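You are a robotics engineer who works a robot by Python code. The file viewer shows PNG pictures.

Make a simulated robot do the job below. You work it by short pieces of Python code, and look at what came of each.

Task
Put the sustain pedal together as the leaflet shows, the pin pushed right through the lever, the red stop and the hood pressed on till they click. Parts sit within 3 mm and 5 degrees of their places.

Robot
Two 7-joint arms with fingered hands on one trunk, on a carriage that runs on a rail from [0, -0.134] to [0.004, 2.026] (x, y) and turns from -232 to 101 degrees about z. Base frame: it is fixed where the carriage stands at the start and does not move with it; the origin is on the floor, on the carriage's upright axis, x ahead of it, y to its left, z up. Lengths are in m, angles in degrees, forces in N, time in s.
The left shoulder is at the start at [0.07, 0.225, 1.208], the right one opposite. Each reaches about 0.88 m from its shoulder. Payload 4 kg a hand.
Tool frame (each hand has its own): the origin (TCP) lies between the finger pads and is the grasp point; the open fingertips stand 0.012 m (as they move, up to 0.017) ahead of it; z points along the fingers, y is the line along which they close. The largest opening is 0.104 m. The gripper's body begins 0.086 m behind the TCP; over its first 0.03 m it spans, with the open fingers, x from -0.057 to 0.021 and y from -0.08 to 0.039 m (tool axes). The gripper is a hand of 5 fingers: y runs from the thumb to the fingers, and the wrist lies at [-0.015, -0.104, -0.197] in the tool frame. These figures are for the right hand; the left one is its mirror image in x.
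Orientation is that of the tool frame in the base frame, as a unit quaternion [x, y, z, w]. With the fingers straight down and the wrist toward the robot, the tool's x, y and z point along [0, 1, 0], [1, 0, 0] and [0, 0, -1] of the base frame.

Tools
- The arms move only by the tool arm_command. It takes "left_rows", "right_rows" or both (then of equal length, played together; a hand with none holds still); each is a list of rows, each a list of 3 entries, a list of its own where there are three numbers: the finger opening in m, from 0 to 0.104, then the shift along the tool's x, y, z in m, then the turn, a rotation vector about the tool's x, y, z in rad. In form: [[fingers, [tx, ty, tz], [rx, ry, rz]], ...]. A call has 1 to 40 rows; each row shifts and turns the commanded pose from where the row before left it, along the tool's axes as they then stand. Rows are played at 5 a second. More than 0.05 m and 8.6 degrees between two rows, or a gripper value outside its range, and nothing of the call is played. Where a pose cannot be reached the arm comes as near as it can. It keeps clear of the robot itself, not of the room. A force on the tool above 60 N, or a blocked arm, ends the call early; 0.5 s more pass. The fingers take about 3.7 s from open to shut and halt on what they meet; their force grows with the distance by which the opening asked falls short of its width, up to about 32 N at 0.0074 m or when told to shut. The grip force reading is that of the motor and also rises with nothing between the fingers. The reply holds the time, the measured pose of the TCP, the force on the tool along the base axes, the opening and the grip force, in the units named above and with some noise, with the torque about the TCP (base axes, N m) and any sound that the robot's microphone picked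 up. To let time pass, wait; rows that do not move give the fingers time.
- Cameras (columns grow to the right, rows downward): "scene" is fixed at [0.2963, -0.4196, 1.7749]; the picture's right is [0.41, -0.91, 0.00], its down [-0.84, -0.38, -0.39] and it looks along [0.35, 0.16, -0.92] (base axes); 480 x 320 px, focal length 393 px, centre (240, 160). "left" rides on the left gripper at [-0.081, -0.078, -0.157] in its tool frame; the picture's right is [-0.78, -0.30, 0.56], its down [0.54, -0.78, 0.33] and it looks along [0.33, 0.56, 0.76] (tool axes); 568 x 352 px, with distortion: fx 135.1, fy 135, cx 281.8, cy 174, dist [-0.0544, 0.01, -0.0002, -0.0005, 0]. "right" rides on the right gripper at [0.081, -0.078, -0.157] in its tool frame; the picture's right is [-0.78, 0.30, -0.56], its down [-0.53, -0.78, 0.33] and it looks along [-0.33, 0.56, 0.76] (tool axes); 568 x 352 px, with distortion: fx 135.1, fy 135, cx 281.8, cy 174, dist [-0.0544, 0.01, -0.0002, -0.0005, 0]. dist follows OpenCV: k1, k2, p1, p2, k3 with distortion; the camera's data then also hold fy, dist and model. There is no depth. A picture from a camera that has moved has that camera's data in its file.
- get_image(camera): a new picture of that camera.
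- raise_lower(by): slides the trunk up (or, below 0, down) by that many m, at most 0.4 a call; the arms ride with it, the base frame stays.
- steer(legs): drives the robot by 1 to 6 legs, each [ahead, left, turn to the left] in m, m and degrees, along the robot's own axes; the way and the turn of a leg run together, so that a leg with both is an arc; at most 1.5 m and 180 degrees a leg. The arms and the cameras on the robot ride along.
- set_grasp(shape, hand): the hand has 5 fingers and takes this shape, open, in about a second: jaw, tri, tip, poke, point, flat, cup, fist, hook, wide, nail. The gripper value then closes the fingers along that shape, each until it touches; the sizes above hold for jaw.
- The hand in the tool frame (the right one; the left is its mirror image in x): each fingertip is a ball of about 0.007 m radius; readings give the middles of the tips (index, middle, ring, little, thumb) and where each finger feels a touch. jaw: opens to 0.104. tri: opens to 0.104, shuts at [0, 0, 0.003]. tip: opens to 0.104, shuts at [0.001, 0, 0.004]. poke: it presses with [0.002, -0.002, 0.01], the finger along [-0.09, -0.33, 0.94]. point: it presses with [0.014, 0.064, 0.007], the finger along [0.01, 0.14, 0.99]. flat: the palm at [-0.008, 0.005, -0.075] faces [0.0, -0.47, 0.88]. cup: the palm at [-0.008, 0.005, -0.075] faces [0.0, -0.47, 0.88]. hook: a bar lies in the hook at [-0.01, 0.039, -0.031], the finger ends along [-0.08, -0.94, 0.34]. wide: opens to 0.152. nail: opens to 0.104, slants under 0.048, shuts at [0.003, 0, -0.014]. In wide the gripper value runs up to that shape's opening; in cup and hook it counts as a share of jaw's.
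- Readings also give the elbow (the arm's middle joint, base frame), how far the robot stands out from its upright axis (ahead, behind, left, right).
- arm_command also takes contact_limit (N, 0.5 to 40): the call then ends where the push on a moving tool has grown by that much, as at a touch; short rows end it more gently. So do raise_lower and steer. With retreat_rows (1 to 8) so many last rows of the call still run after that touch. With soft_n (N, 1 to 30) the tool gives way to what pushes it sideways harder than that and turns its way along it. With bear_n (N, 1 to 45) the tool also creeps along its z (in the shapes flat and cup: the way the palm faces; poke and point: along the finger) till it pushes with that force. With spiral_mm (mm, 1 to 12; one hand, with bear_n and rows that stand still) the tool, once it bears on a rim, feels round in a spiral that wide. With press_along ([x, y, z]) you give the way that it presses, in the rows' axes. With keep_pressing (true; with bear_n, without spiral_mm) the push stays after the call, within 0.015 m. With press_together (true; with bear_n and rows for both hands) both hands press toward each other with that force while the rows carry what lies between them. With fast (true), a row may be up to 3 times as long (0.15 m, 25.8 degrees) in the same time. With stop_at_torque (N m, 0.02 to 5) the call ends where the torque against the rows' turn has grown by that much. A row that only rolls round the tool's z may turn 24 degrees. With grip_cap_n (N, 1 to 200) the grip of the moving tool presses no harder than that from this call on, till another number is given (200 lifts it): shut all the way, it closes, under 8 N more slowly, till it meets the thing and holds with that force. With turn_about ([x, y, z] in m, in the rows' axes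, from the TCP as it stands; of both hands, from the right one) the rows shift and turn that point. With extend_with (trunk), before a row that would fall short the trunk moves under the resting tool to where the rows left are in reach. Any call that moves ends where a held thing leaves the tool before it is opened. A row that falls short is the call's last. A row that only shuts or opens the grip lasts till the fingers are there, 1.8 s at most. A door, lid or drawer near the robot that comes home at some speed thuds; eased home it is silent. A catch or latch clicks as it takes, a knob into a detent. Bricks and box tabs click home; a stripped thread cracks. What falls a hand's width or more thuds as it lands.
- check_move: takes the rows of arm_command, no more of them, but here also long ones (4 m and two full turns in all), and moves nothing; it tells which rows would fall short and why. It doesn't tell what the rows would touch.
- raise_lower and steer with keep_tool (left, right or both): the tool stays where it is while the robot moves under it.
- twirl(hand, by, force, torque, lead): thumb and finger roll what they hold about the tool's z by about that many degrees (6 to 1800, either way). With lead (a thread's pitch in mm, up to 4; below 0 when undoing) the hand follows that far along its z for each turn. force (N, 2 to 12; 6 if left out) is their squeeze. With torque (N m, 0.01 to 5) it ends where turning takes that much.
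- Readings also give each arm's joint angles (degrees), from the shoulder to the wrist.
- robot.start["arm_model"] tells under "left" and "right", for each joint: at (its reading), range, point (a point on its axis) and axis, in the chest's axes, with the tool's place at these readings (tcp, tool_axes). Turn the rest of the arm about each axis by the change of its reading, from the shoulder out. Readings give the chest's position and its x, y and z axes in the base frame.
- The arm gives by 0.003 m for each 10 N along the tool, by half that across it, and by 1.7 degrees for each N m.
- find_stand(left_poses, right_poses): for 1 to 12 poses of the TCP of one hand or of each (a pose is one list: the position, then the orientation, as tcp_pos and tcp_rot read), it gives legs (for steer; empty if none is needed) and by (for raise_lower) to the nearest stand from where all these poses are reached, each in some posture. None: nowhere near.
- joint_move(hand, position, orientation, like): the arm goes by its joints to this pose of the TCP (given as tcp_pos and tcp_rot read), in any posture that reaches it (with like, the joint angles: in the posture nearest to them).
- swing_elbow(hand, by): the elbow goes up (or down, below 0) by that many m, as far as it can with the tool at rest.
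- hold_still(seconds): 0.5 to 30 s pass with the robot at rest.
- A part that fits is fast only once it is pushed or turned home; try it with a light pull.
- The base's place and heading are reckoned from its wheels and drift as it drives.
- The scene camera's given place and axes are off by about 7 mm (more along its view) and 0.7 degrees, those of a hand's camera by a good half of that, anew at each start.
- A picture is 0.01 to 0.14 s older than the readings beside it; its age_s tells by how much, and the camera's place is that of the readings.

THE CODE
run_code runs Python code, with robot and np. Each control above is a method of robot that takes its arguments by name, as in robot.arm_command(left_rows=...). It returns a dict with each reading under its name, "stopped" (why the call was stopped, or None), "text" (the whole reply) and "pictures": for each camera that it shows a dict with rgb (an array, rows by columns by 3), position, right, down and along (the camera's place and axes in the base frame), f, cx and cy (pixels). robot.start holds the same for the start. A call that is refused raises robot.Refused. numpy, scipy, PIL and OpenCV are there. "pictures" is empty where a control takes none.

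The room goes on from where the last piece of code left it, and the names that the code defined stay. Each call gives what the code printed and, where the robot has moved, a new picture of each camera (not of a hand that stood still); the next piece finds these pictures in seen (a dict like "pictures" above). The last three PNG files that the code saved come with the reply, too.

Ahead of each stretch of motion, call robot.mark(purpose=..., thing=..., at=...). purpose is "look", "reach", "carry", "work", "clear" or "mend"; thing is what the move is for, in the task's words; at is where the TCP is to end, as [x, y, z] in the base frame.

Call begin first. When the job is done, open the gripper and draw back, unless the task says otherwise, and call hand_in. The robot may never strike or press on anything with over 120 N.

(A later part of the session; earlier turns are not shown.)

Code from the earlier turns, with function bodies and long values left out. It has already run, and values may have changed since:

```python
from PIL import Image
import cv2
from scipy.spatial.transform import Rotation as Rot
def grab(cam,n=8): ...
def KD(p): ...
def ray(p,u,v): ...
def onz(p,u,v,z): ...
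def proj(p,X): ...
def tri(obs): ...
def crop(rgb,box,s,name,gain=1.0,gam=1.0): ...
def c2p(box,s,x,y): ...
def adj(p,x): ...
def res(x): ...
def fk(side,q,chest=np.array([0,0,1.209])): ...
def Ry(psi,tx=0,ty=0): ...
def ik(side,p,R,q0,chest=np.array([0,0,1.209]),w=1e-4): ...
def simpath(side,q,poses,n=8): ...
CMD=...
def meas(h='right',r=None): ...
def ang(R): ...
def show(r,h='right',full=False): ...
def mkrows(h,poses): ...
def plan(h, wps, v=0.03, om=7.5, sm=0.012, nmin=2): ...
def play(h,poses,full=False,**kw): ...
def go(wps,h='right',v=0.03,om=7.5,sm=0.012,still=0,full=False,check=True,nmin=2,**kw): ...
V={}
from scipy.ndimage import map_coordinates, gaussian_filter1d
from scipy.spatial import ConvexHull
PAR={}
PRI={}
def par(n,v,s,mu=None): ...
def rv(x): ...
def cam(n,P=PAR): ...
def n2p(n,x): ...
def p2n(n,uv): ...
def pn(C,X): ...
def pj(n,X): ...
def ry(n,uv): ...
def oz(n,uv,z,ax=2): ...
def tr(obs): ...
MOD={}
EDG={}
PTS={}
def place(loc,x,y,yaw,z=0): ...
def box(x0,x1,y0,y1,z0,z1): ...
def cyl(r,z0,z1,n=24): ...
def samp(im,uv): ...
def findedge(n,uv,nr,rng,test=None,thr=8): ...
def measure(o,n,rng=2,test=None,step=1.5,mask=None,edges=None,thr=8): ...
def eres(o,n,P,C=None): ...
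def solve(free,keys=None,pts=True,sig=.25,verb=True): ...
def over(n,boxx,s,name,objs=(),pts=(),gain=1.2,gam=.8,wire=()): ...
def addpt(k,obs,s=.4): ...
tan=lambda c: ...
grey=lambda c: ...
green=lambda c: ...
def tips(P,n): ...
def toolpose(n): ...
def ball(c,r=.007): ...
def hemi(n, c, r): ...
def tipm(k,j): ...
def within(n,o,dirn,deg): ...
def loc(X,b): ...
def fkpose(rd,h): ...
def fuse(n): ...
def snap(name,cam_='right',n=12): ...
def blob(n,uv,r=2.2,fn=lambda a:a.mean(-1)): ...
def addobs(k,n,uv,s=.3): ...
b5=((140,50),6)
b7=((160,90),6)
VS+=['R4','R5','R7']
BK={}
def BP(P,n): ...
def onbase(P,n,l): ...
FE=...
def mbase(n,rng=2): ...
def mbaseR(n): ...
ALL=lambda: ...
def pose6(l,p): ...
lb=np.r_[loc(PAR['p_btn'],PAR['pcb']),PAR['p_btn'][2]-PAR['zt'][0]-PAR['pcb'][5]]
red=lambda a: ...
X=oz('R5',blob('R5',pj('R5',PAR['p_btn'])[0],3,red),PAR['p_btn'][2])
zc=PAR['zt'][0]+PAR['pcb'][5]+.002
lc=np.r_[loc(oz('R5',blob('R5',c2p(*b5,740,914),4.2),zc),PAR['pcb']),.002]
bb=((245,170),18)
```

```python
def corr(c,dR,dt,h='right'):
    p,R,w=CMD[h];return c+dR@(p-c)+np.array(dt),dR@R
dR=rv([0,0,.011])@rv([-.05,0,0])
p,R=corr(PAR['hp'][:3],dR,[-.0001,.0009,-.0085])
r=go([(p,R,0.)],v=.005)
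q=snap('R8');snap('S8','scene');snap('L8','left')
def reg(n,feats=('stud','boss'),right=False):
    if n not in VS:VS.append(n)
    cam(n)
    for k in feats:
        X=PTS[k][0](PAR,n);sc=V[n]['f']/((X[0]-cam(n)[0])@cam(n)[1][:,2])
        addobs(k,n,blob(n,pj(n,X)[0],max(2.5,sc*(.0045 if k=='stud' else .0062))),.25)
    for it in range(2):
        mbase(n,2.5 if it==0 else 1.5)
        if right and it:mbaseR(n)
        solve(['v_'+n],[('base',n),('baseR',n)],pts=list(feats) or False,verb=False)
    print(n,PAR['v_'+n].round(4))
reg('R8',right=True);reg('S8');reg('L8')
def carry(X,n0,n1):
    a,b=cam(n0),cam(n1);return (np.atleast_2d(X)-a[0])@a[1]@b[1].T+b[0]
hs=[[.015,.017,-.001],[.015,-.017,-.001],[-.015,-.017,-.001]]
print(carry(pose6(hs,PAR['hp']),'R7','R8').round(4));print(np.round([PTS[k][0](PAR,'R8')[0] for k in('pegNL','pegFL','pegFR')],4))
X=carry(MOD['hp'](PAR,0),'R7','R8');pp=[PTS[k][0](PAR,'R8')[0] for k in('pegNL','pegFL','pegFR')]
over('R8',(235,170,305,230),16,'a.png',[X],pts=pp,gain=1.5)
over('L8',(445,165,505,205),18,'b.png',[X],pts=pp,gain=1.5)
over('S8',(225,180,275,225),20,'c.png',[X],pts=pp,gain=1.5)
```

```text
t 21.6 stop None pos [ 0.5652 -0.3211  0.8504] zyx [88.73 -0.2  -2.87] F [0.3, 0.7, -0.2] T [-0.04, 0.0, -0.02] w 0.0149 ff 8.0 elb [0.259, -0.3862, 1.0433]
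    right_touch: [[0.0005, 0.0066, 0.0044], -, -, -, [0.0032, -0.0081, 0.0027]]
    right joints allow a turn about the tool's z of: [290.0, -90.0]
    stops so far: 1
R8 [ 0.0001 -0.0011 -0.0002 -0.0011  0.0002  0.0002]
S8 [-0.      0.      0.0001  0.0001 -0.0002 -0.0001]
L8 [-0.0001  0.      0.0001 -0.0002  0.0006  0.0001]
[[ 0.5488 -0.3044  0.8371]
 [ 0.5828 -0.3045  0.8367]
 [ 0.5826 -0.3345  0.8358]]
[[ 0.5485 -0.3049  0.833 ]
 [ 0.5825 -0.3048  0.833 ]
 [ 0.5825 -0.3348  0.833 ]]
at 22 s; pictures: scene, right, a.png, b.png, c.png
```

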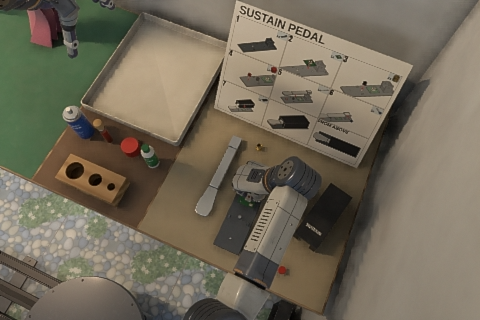

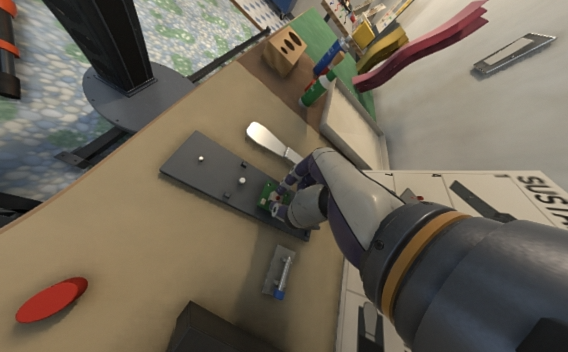

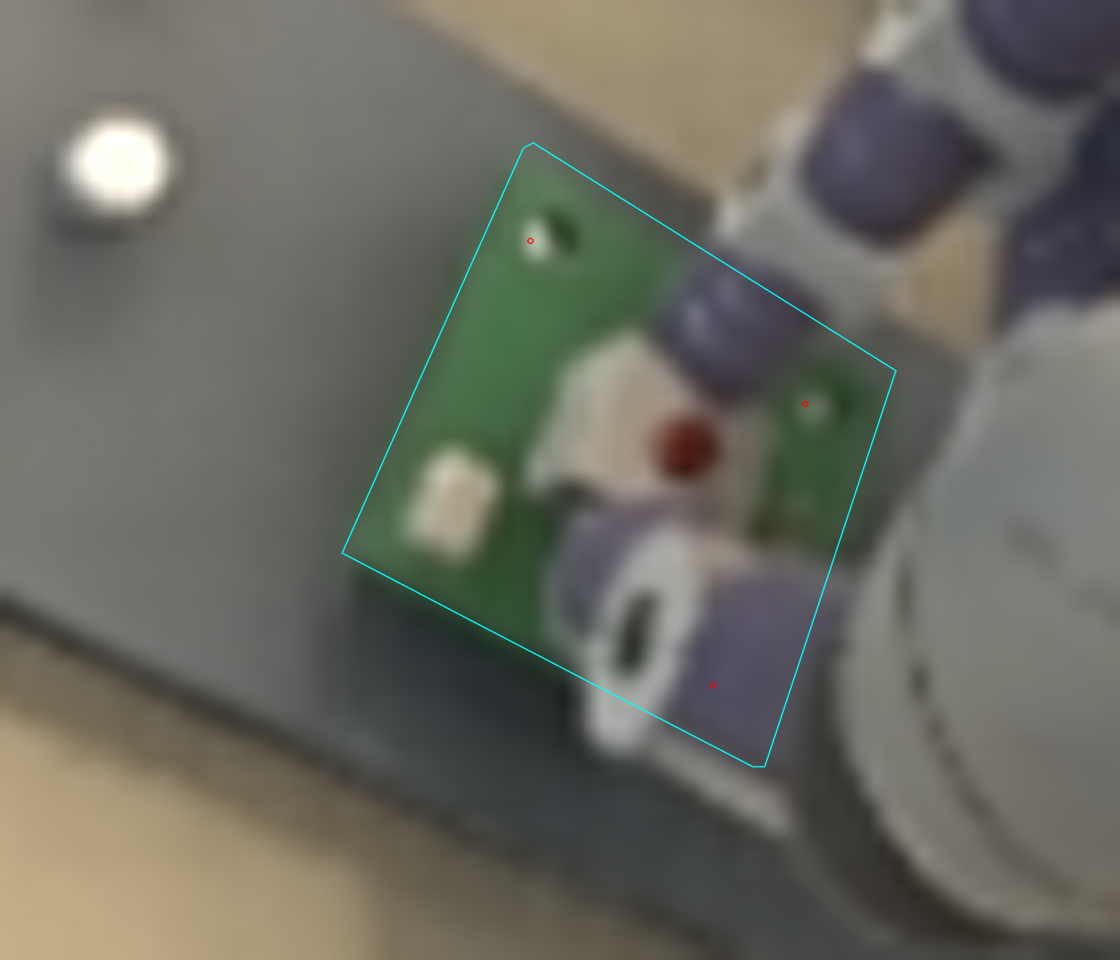

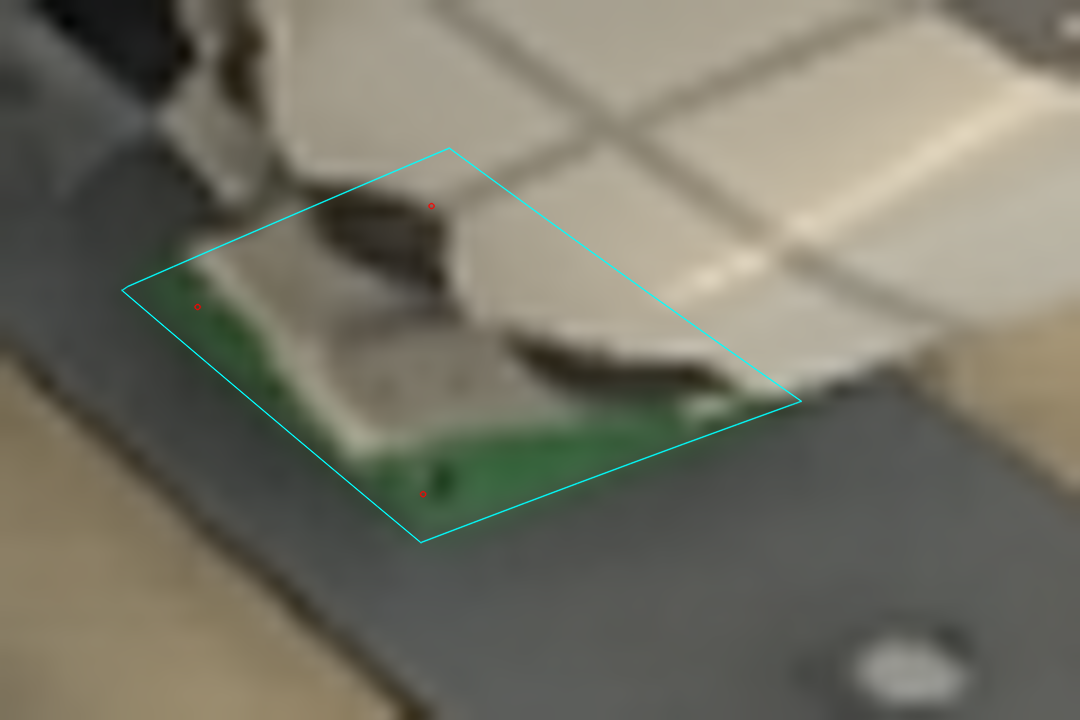

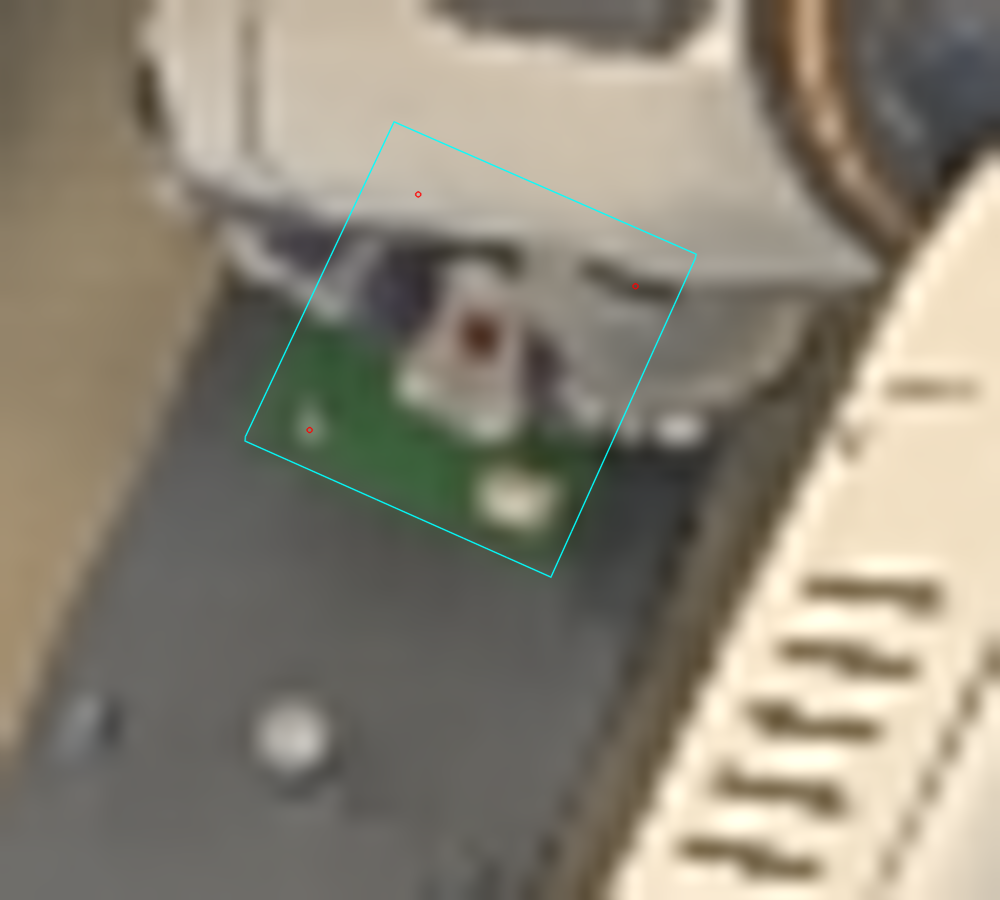

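```python
def line(d,step=.001,h='right',w=None,**kw):
    p,R,w0=CMD[h];w=w0 if w is None else w;d=np.array(d,float);L=np.linalg.norm(d);n=int(np.ceil(L/step-1e-9))
    r=play(h,[(p+d*(i+1)/n,R,w) for i in range(n)],**kw)
    if r['stopped'] and "row's line" in r['stopped']:
        m=(meas(h)[0]+fkpose(r,h)[0])/2;CMD[h]=[p+d/L*((m-p)@d/L),R,w]
    return r
print(CMD['right'][0])
r=line([-.0003,-.0003,-.013],.001,contact_limit=3)
q=snap('R9');reg('R9',right=True)
X=carry(MOD['hp'](PAR,0),'R7','R9');print(X.mean(0))
over('R9',(235,170,305,230),16,'a.png',[X],pts=pp,gain=1.5)
```

```text
[ 0.56473162 -0.32274074  0.84865775]
t 24.3 stop stopped in row 11 (right hand): the force on the tool changed by as much as was asked; the commanded pose now lies on the row's line, as far along as the tool got pos [ 0.5637 -0.3227  0.8424] zyx [88.73 -0.2  -2.87] F [0.7, -0.3, 0.7] T [-0.02, -0.01, -0.02] w 0.0156 ff 8.1 elb [0.2554, -0.3801, 1.0415]
    right_touch: [[0.002, 0.0082, 0.0052], -, -, -, [0.0013, -0.0078, 0.0026]]
    right joints allow a turn about the tool's z of: [180.0, -90.0]
    stops so far: 1
    stopped in row 11 (right hand): the force on the tool changed by as much as was asked; the commanded pose now lies on the row's line, as far along as the tool got
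R9 [ 0.0008 -0.0006 -0.0001 -0.0007 -0.0009 -0.0006]
[ 0.56494663 -0.31982616  0.82925627]
at 24 s; pictures: scene, right, a.png
```

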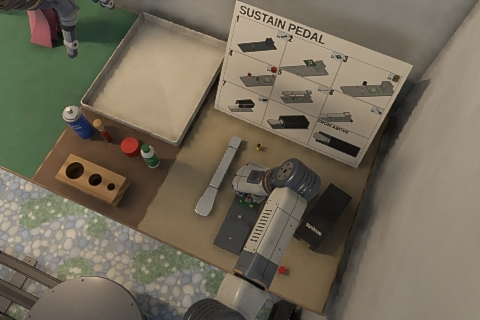

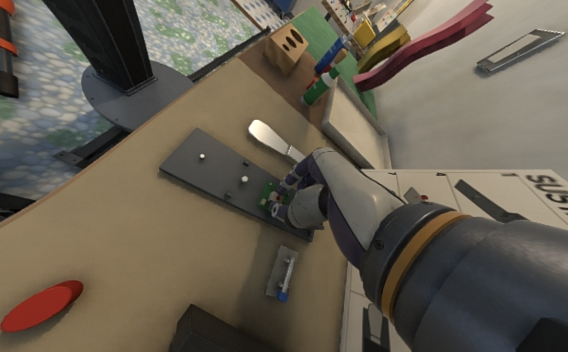

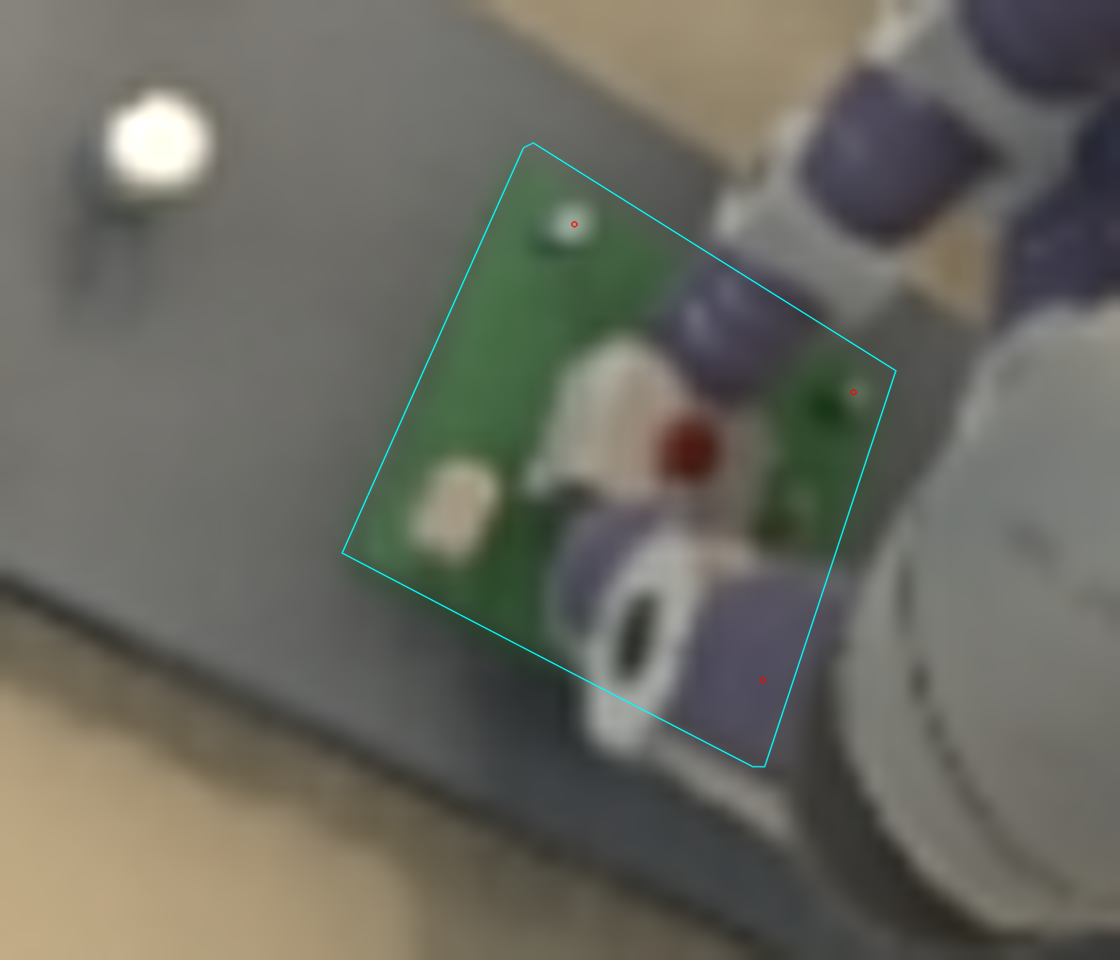

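```python
par('spr',[.7065,-.290,.007,.018],[.01,.01,.002,.006]);par('red',[.437,-.461,.009,.01],[.01,.01,.002,.005])
MOD['spr']=lambda P,n:place(cyl(P['spr'][2],0,P['spr'][3]),P['spr'][0],P['spr'][1],0,P['zt'][0])
MOD['red']=lambda P,n:place(cyl(P['red'][2],0,P['red'][3]),P['red'][0],P['red'][1],0,P['zt'][0])
isred=lambda c:c[0]>1.7*c[1];gold=lambda c:c[0]>1.9*c[2]
for it in range(3):
    for n in ['S0','L0','R1','R2','R3','R4','R5','S7','L7']:measure('spr',n,1.5,lambda a,b:gold(a) and not gold(b),step=1)
    for n in ['R0','R1','R3','R4','R5','R7','R8']:measure('red',n,4 if n in('R7','R8') else 2,lambda a,b:isred(a) and tan(b),step=1 if n not in('R7','R8') else 4)
    solve(['spr','red'],[(o,n) for n in VS for o in('spr','red')],pts=False,verb=it==2)
def mont(items,name,sz=420):
    ims=[]
    for n,X,rad,kw in items:
        c=pj(n,X)[0];sc=np.linalg.norm(pj(n,np.array(X)+cam(n)[1][:,1]*.001)[0]-c)/.001;h=max(6,int(rad*sc));H_,W_=V[n]['fl'].shape[:2]
        x0=int(np.clip(c[0]-h,0,W_-2*h));y0=int(np.clip(c[1]-h,0,H_-2*h))
        over(n,(x0,y0,x0+2*h,y0+2*h),sz/(2*h),'/tmp/_m.bmp',**kw);im=np.array(Image.open('/tmp/_m.bmp').resize((sz,sz)));cv2.putText(im,f'{n} {x0},{y0} x{sz/(2*h):.3f}',(4,16),0,.5,(255,255,255),1);ims.append(im)
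    k=3 if len(ims)!=4 and len(ims)>2 else 2
    while len(ims)%k:ims.append(np.zeros_like(ims[0]))
    Image.fromarray(np.vstack([np.hstack(ims[i:i+k]) for i in range(0,len(ims),k)])).save(name)
mont([(n,MOD['spr'](PAR,n).mean(0),.022,dict(objs=['spr'])) for n in('S0','L0','R3','R4','R5','S7')],'a.png')
mont([(n,MOD['red'](PAR,n).mean(0),.022,dict(objs=['red'])) for n in('S0','R1','R3','R4','R5','R7')],'b.png')
mont([(n,[.632,-.32,.84],.04,dict(gain=2.2)) for n in('S0','L0','R3','R4','R5','L3')],'c.png',500)
```

```text
spr [ 0.7071 -0.2899  0.0079  0.0142] +- [0.0002 0.0001 0.0001 0.0002]
red [ 0.436  -0.4626  0.009   0.0101] +- [0.     0.0001 0.     0.0002]
at 24 s; pictures: a.png, b.png, c.png
```

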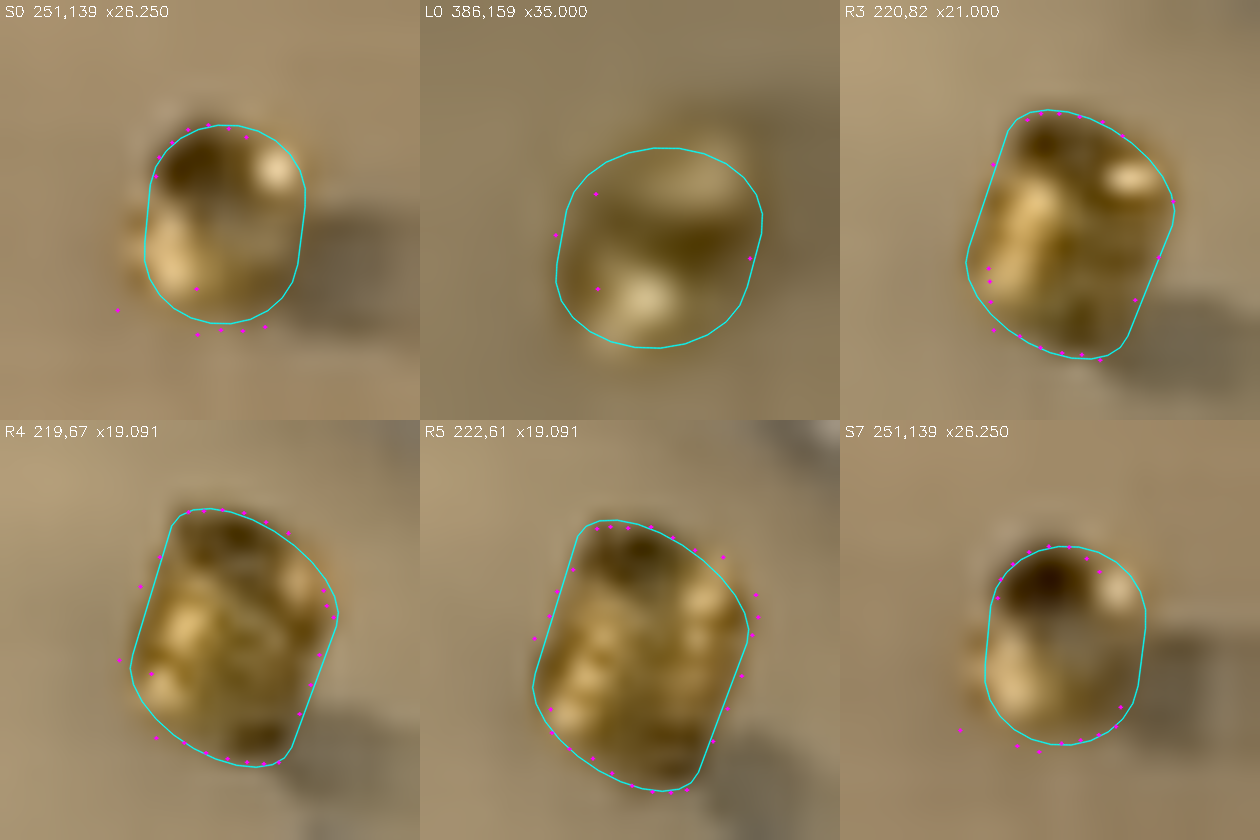

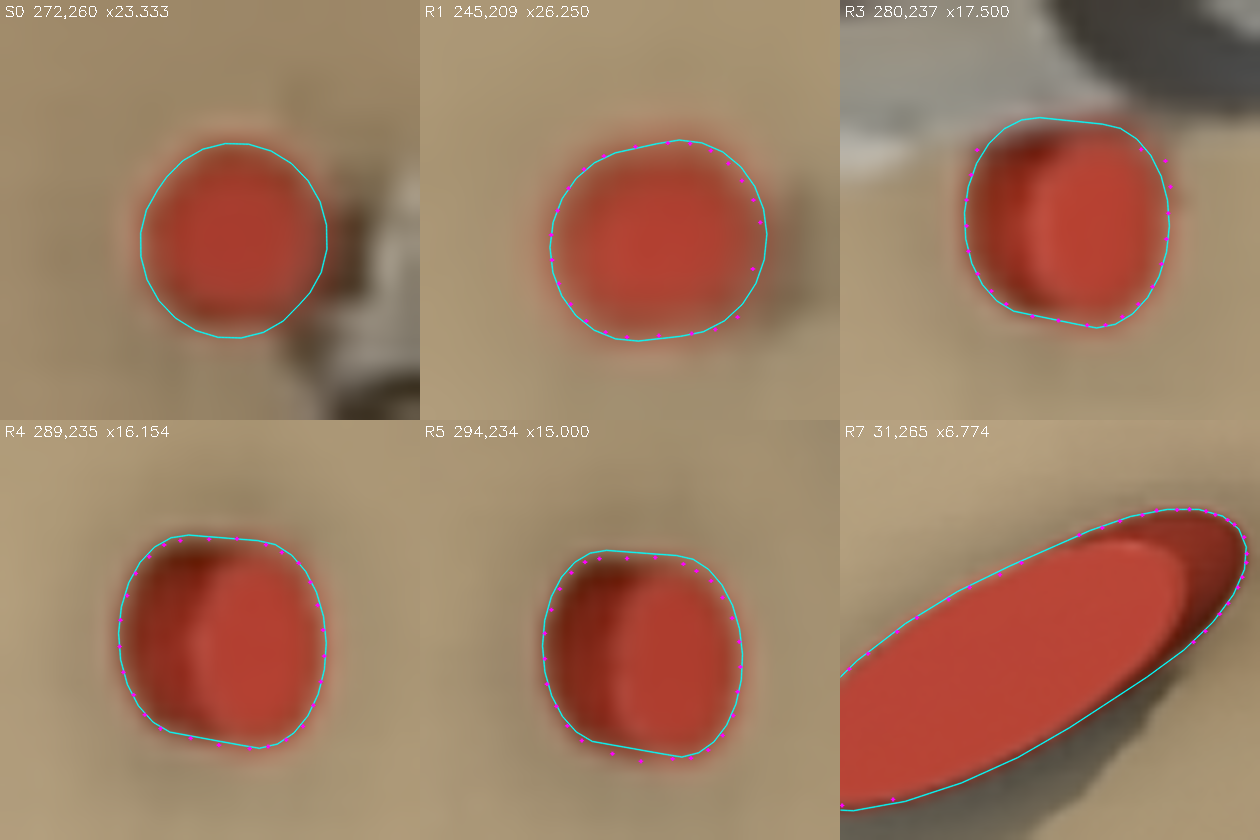

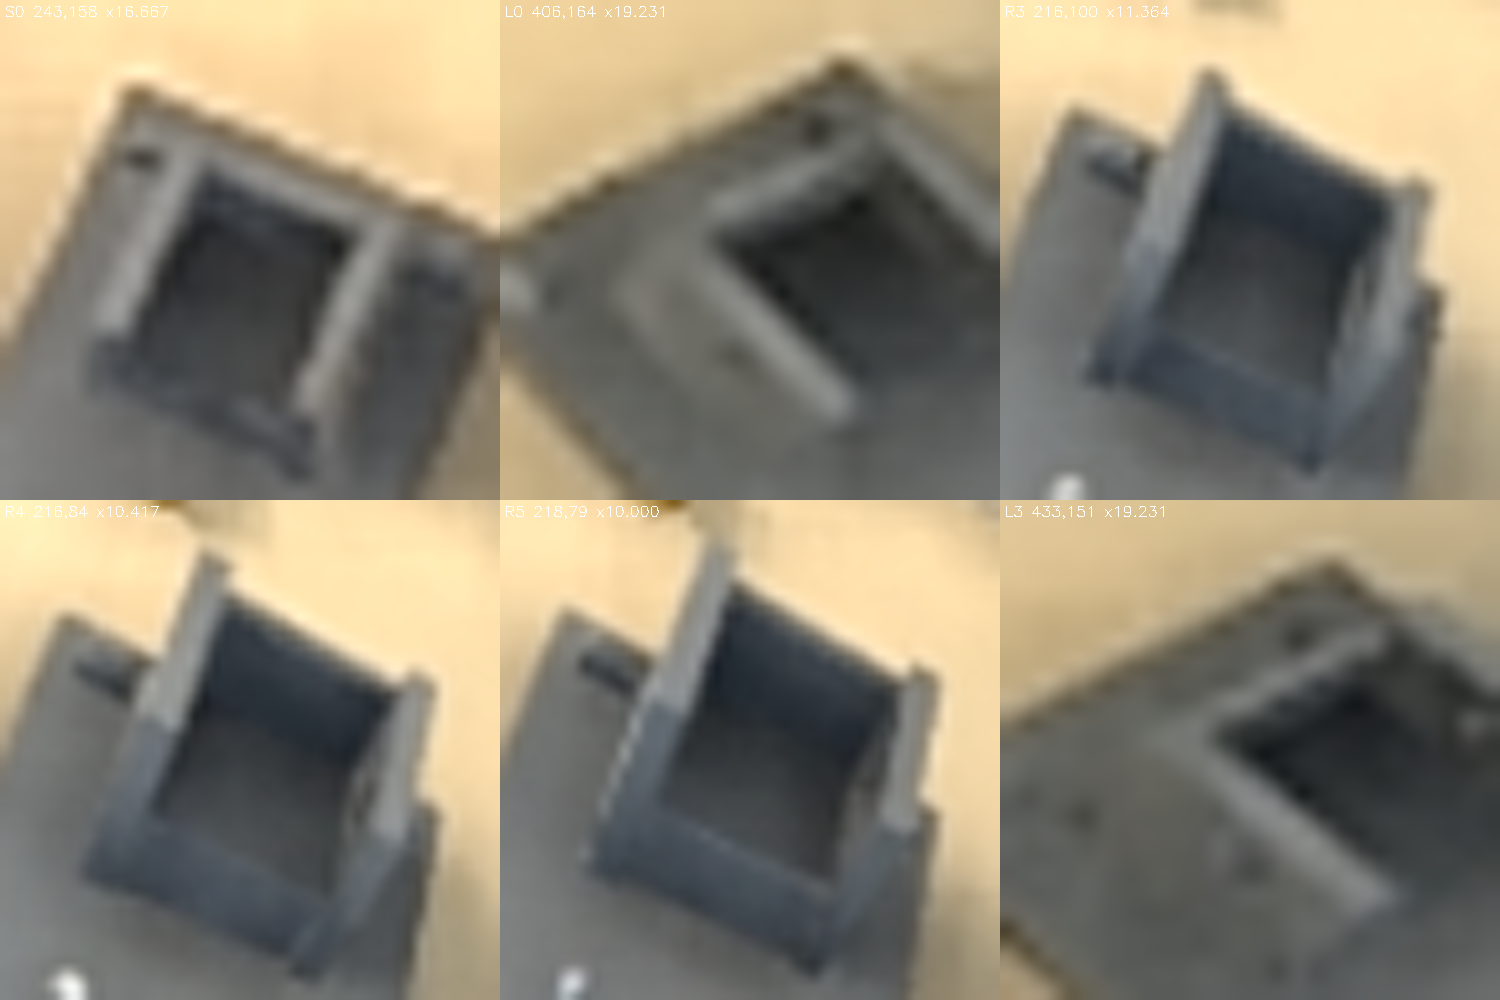

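```python
r=line([0,0,-.0012],.0006)
robot.mark(purpose='clear',thing='green switch board',at=[.565,-.323,.875])
p,R,w=CMD['right'];r=play('right',[(p,R,.027)])
sp=PAR['spr'][:2].copy();Rs=Ry(25)
robot.mark(purpose='reach',thing='spring',at=[sp[0],sp[1],.834])
r=go([(p+[0,0,.045],R,None),([.63,-.308,.895],Ry(55),None),([sp[0],sp[1],.885],Rs,None),([sp[0],sp[1],.853],Rs,None)],v=.02,sm=.012)
q=snap('R10');snap('S10','scene');snap('L10','left')
over('R10',(150,110,400,352),5,'a.png',['spr','base'],gain=1.5)
```

```text
t 25.0 stop None pos [ 0.5638 -0.3232  0.8423] zyx [88.73 -0.2  -2.75] F [0.9, 1.4, 0.7] T [0.04, 0.02, -0.01] w 0.0156 ff 7.9 elb [0.2554, -0.3801, 1.0415]
    right_touch: [[0.0011, 0.0088, 0.0061], -, -, -, [0.0007, -0.0076, 0.0016]]
    right joints allow a turn about the tool's z of: [290.0, -90.0]
    stops so far: 1
t 25.9 stop None pos [ 0.5654 -0.3233  0.8423] zyx [88.62 -0.19 -2.87] F [-0.2, -1.3, 2.1] T [0.07, -0.03, 0.02] w 0.0258 ff 0.3 elb [0.2554, -0.3801, 1.0415]
    left_mean force: [-0.21, 0.2, -0.22]
    right_mean force: [-0.31, 0.44, 1.51]
    right_touch: [[0.0033, 0.0176, 0.0112], -, -, -, -]
    right joints allow a turn about the tool's z of: [290.0, -90.0]
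    stops so far: 1
t 29.3 stop None pos [ 0.7066 -0.2897  0.8532] zyx [24.91 -0.03 -0.16] F [0.4, -0.4, -0.7] T [-0.03, -0.01, -0.01] w 0.0253 ff 0.1 elb [0.2979, -0.3369, 1.0355]
    right joints allow a turn about the tool's z of: [120.0, -30.0]
    stops so far: 1
at 29 s; pictures: scene, right, a.png
```

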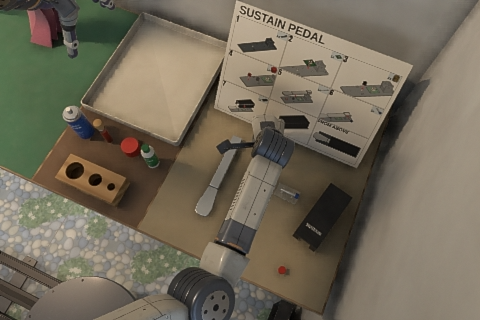

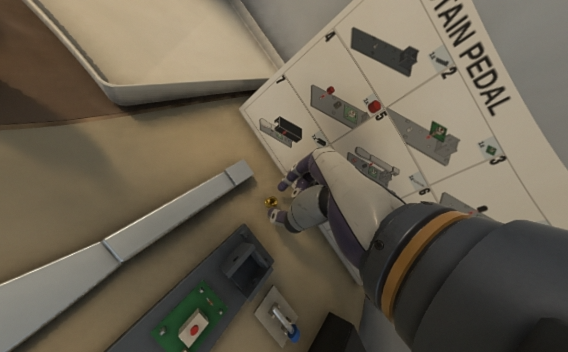

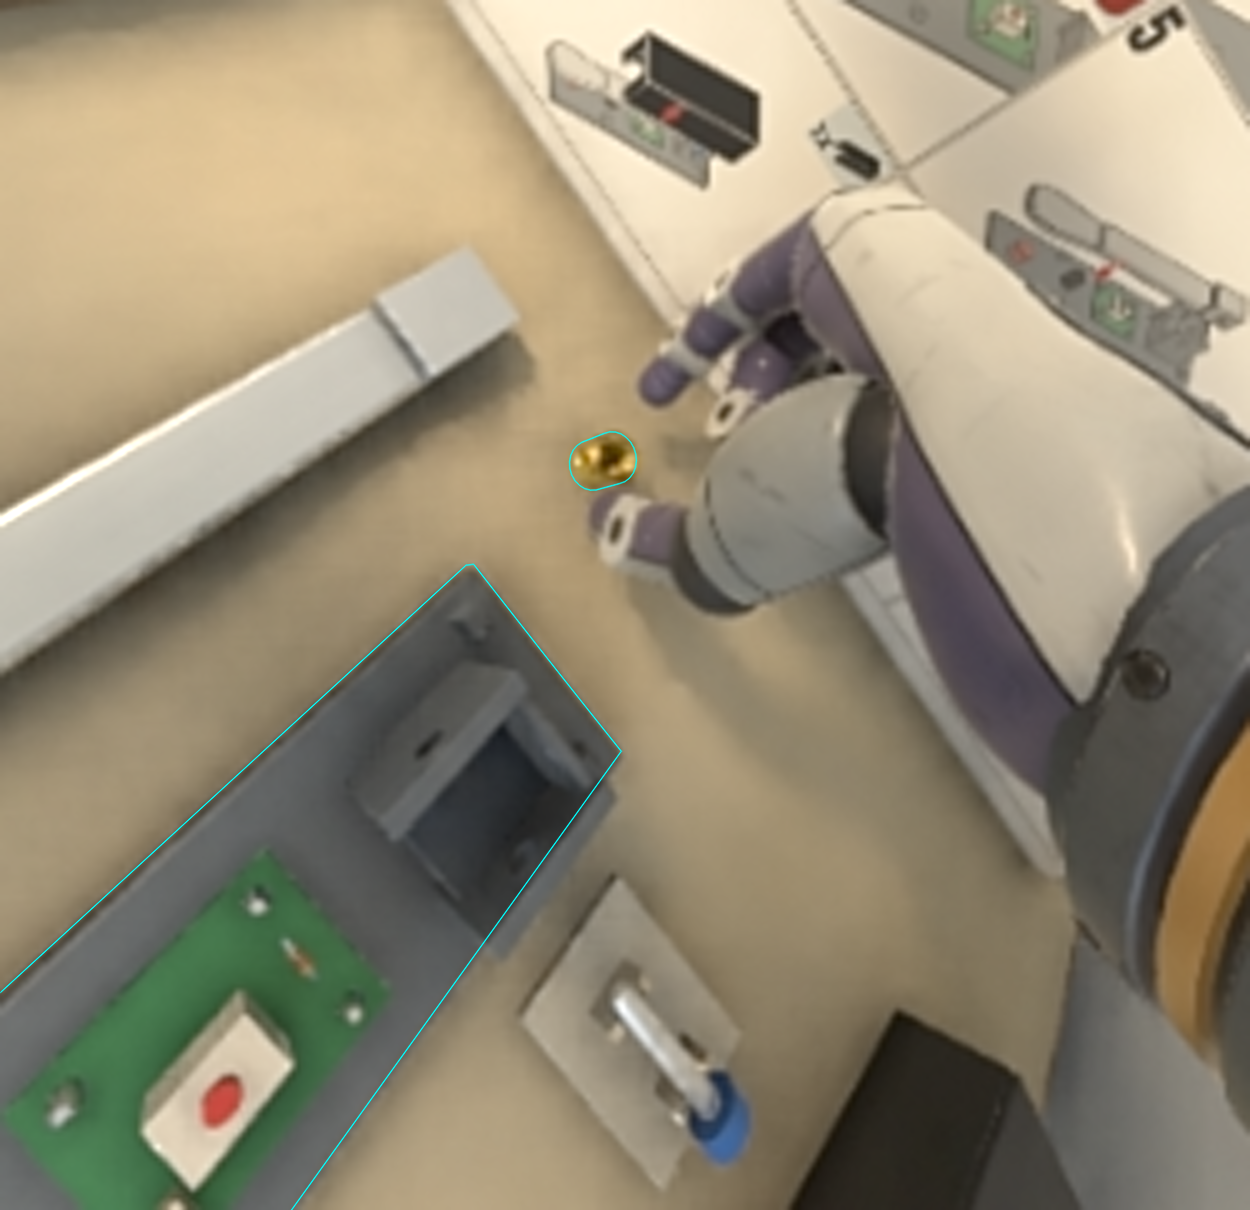

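```python
b10=((150,110),5)
cam('R10')
for k,c in(('pegFL',(257,906)),('pegFR',(353,1014)),('pegNL',(60,1113))):addobs(k,'R10',c2p(*b10,*c),.4)
reg('R10',feats=());solve(['v_R10'],[('base','R10')],pts=['pegFL','pegFR','pegNL']);print(PAR['v_R10'].round(4))
measure('spr','R10',2,step=1);solve(['spr'],[('spr',n) for n in VS],pts=False)
sp=PAR['spr'][:2].copy()
def tcp_true(n):
    p,R=toolpose(n);v=PAR['v_'+n];q=V[n];return q['position']+v[:3]+rv(v[3:])@(p-q['position']),rv(v[3:])@R
err=tcp_true('R10')[0]-CMD['right'][0];print('err',err.round(4))
t=np.r_[sp-err[:2]*.7,.8332]
r=go([(t,Rs,None)],v=.006,contact_limit=3)
if not r['stopped']:
    r=play('right',[(t,Rs,0.)]*2,grip_cap_n=6);print(r['right_fingertips'])
q=snap('R11');over('R11',(245,165,315,235),14,'a.png',['spr'],gain=1.5)
```

```text
R10 [ 0.     -0.0004  0.0001 -0.0005 -0.0001 -0.    ]
[ 0.0001 -0.0003 -0.0003 -0.0003 -0.0002  0.0001]
spr [ 0.707  -0.2899  0.0078  0.0144] +- [0.0001 0.0001 0.0001 0.0002]
err [-0.0001  0.0005 -0.0002]
t 31.0 stop None pos [ 0.7069 -0.2899  0.8339] zyx [24.91 -0.03 -0.16] F [-0.1, -0.5, -0.1] T [0.04, 0.02, 0.0] w 0.0253 ff 0.1 elb [0.2957, -0.3307, 1.0273]
    right joints allow a turn about the tool's z of: [120.0, -30.0]
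    stops so far: 1
t 32.5 stop None pos [ 0.7069 -0.2903  0.8339] zyx [24.91 -0.03 -0.16] F [-0.2, 0.0, 0.5] T [-0.03, 0.01, 0.0] w 0.0091 ff 6.2 elb [0.2957, -0.3307, 1.0273]
    left_mean force: [-0.11, 0.17, 0.15]
    right_mean force: [0.14, 0.26, 0.31]
    right_touch: [[-0.0004, 0.0077, 0.0038], -, -, -, [-0.0018, -0.0079, 0.0031]]
    right joints allow a turn about the tool's z of: [120.0, -30.0]
    stops so far: 1
[[0.0012, 0.0119, 0.004], [-0.0083, -0.0024, -0.053], [-0.0251, -0.0064, -0.0622], [-0.0358, -0.0074, -0.0665], [-0.0003, -0.0139, 0.0027]]
at 33 s; pictures: scene, right, a.png
```

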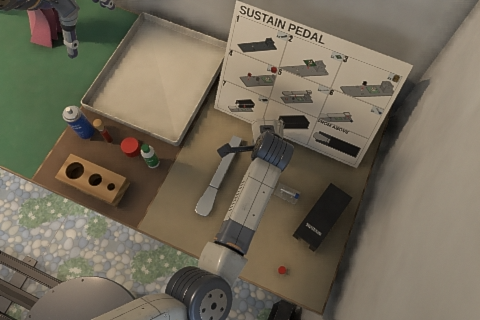

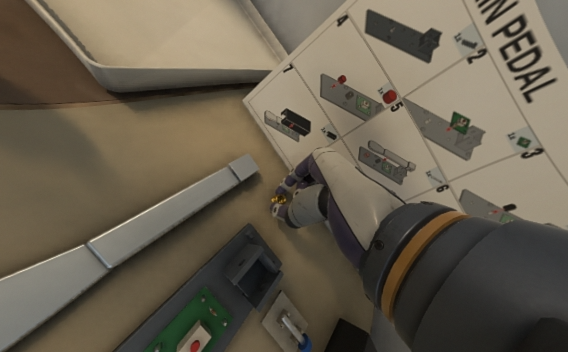

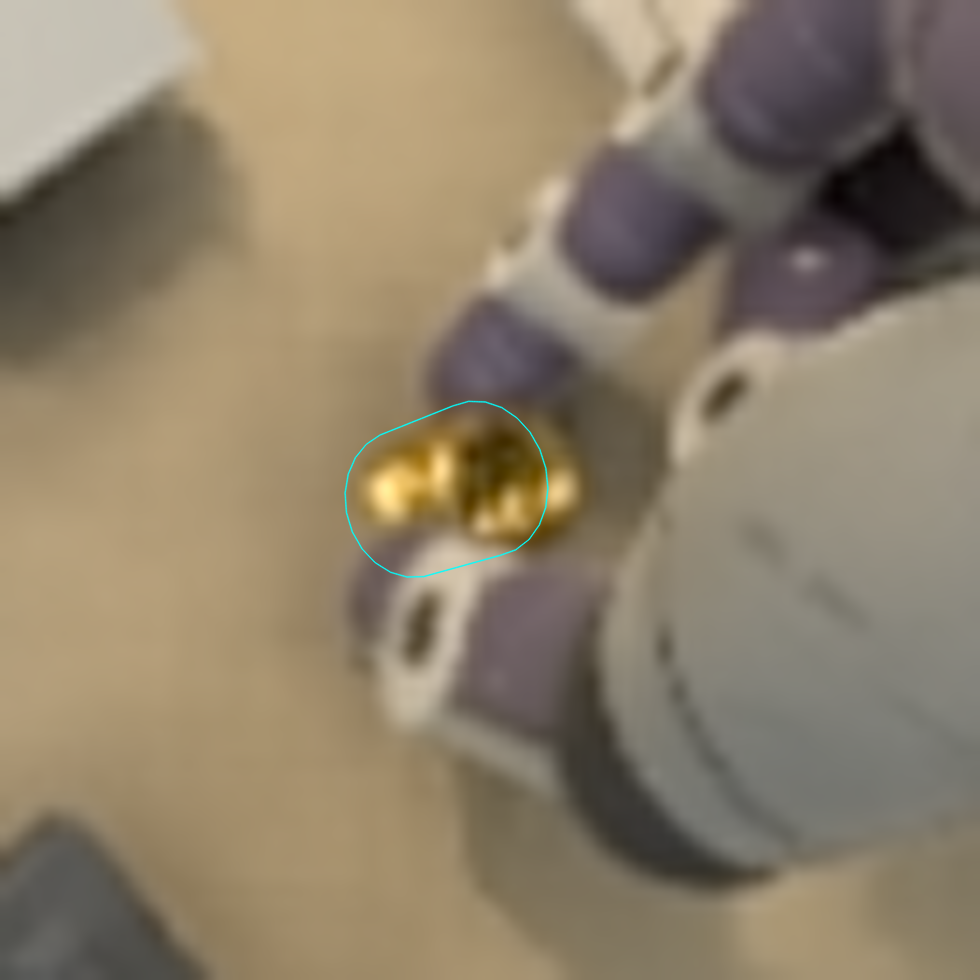

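```python
bo=PTS['boss'][0](PAR,'R10')[0];print(bo)
t2=np.r_[bo[:2],.857]+Rs@[.002,0,0]
robot.mark(purpose='carry',thing='spring',at=[t2[0],t2[1],.84])
r=go([(t+[0,0,.052],Rs,None),([.60,-.308,.887],Rs,None),(t2+[0,0,.015],Rs,None),(t2,Rs,None)],v=.02,sm=.012)
print(r['right_fingertips'])
snap('R12');snap('L12','left');snap('S12','scene')
reg('R12',feats=('stud',));reg('L12',feats=('stud',))
print('err',(tcp_true('R12')[0]-CMD['right'][0]).round(4))
reg('R11',feats=())
X=carry(MOD['spr'](PAR,0),'R11','R12');print(X.mean(0))
over('R12',(245,180,300,230),20,'a.png',[X],pts=[bo],gain=1.5)
mont([('L12',X.mean(0),.03,dict(objs=[X],pts=[bo],gain=1.6))],'b.png',700)
```

```text
[ 0.51021078 -0.31990826  0.83806356]
t 36.3 stop None pos [ 0.509  -0.3187  0.8568] zyx [24.91 -0.03 -0.16] F [-0.1, 0.2, -0.6] T [-0.05, -0.01, -0.04] w 0.0088 ff 3.3 elb [0.1081, -0.4556, 1.0585]
    right_touch: [[-0.0008, 0.0072, 0.0043], -, -, -, [-0.0014, -0.0079, 0.0025]]
    right joints allow a turn about the tool's z of: [100.0, -170.0]
    stops so far: 1
[[0.0003, 0.0124, 0.0051], [-0.0083, -0.0024, -0.053], [-0.0254, -0.0061, -0.0608], [-0.0373, -0.0075, -0.0671], [0.0011, -0.015, 0.0027]]
R12 [-0.0001  0.0002 -0.0005  0.0003  0.0008  0.0011]
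L12 [-0.0002  0.0001  0.0002  0.      0.0005 -0.0004]
err [-0.0003 -0.0002 -0.0004]
R11 [-0.0001  0.0002 -0.0001  0.0003  0.0001 -0.0001]
[ 0.50882697 -0.31891539  0.8502906 ]
at 36 s; pictures: scene, right, a.png, b.png
```

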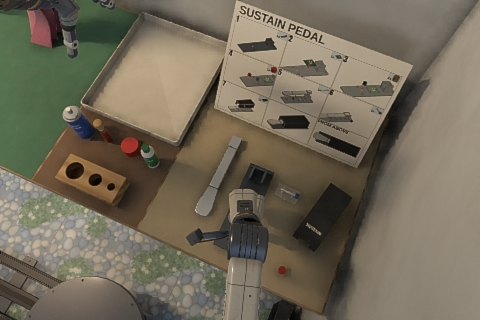

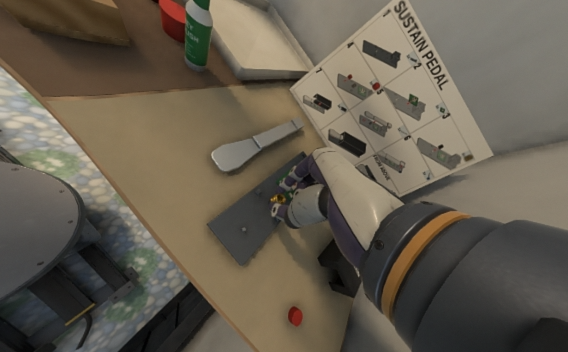

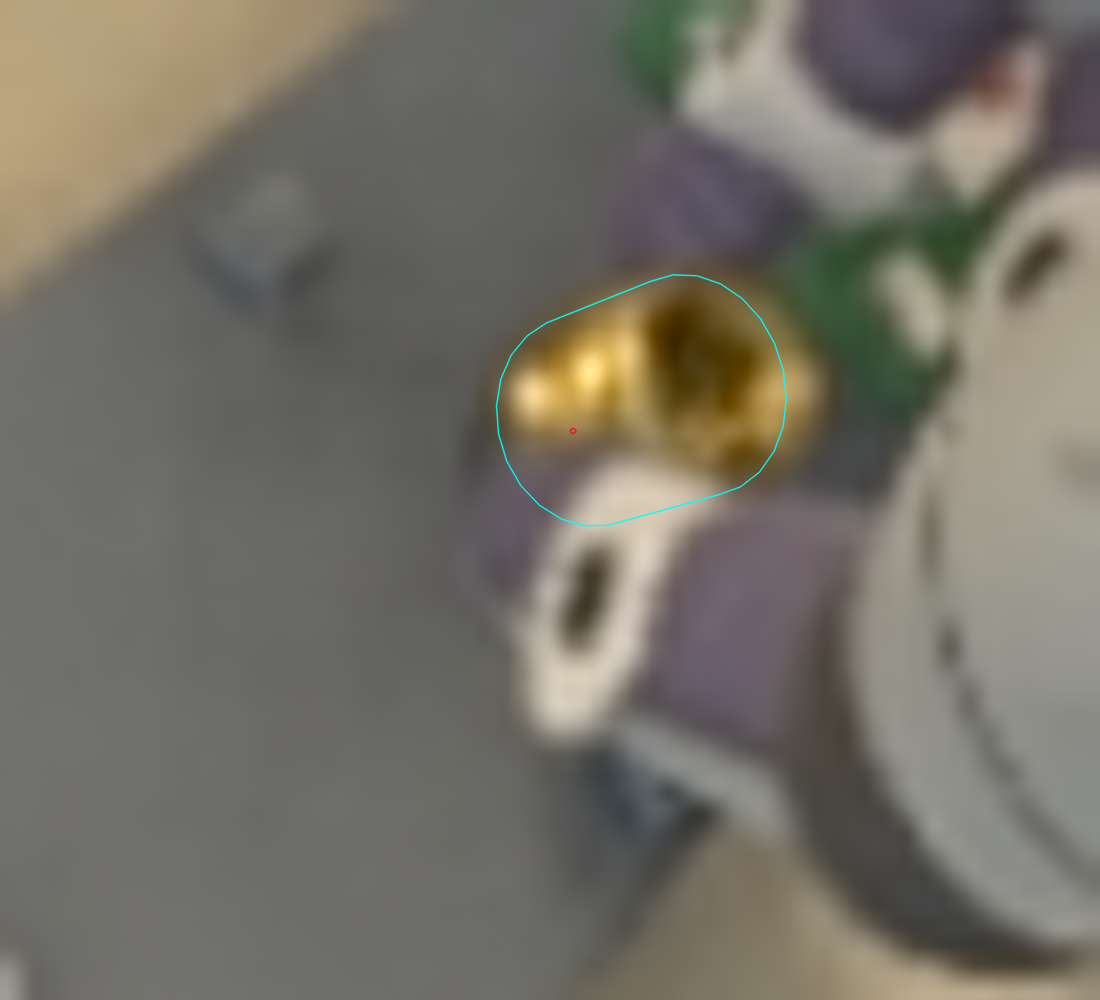

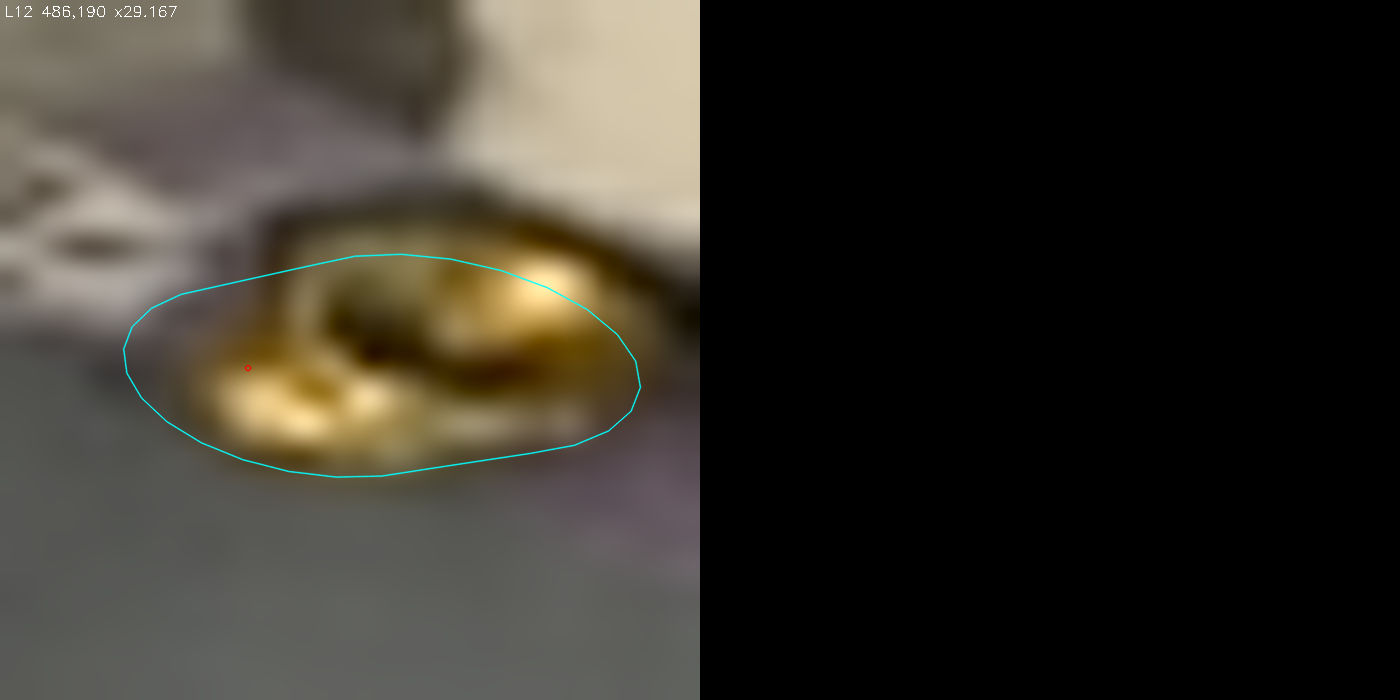

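```python
print(tr([('R12',c2p((245,180),20,722,375)),('L12',c2p((486,190),29.167,465,322))]))
par('hs',[.5095,-.320,.8505,0,0,.0075,.0145],[.003,.003,.0007,.2,.2,.0004,.001])
def tcyl(p,n=24): return np.array(cyl(p[5],-p[6]/2,p[6]/2,n))@rv([p[3],p[4],0]).T+p[:3]
MOD['hs']=lambda P,n:tcyl(P['hs'])
def manual(o,n,uvs):
    x=pn(cam(n),MOD[o](PAR,n));h=ConvexHull(x).vertices;h2=np.roll(h,-1);y=p2n(n,uvs);I=[]
    for a in y:
        d=x[h2]-x[h];t=np.clip(((a-x[h])*d).sum(1)/(d*d).sum(1),0,1);I.append(np.argmin(np.linalg.norm(x[h]+t[:,None]*d-a,axis=1)))
    EDG[(o,n)]=(h[I],h2[I],y,np.array(uvs))
def chro(n,boxx,s,name):
    a=V[n]['fl'];c=np.clip((a[...,0]+a[...,1])/2-a[...,2],0,255)*2.2;crop(np.stack([c]*3,-1),boxx,s,name)
uR=[c2p((245,180),20,*c) for c in[(497,400),(510,358),(570,318),(630,288),(700,268),(760,282),(805,325),(822,385),(805,445),(760,485)]]
uL=[c2p((486,190),29.167,*c) for c in[(200,405),(260,448),(350,467),(450,458),(570,440),(655,335),(600,255),(500,215),(400,212),(320,230)]]
for it in range(4):
    manual('hs','R12',uR);manual('hs','L12',uL);solve(['hs'],[('hs','R12'),('hs','L12')],pts=False,sig=.4,verb=it==3)
X=MOD['hs'](PAR,0);print('bottom',X[:24].mean(0),'top',X[24:].mean(0),'tcp',tcp_true('R12')[0])
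mont([(n,X.mean(0),.02,dict(objs=['hs'],wire=[X[24:]],pts=[bo],gain=1.6)) for n in('R12','L12')],'b.png',700)
```

```text
(array([ 0.5101, -0.3196,  0.8591]), [('R12', 0.1, 0.0), ('L12', -0.6, 0.3)])
hs [ 0.51   -0.32    0.851   0.0225  0.0855  0.0082  0.0157] +- [0.0003 0.0003 0.0005 0.0561 0.0572 0.0002 0.0008]
bottom [ 0.50935059 -0.31979911  0.84314675] top [ 0.51069081 -0.32015214  0.85878115] tcp [ 0.50907985 -0.31833694  0.85663051]
at 36 s; pictures: b.png
```

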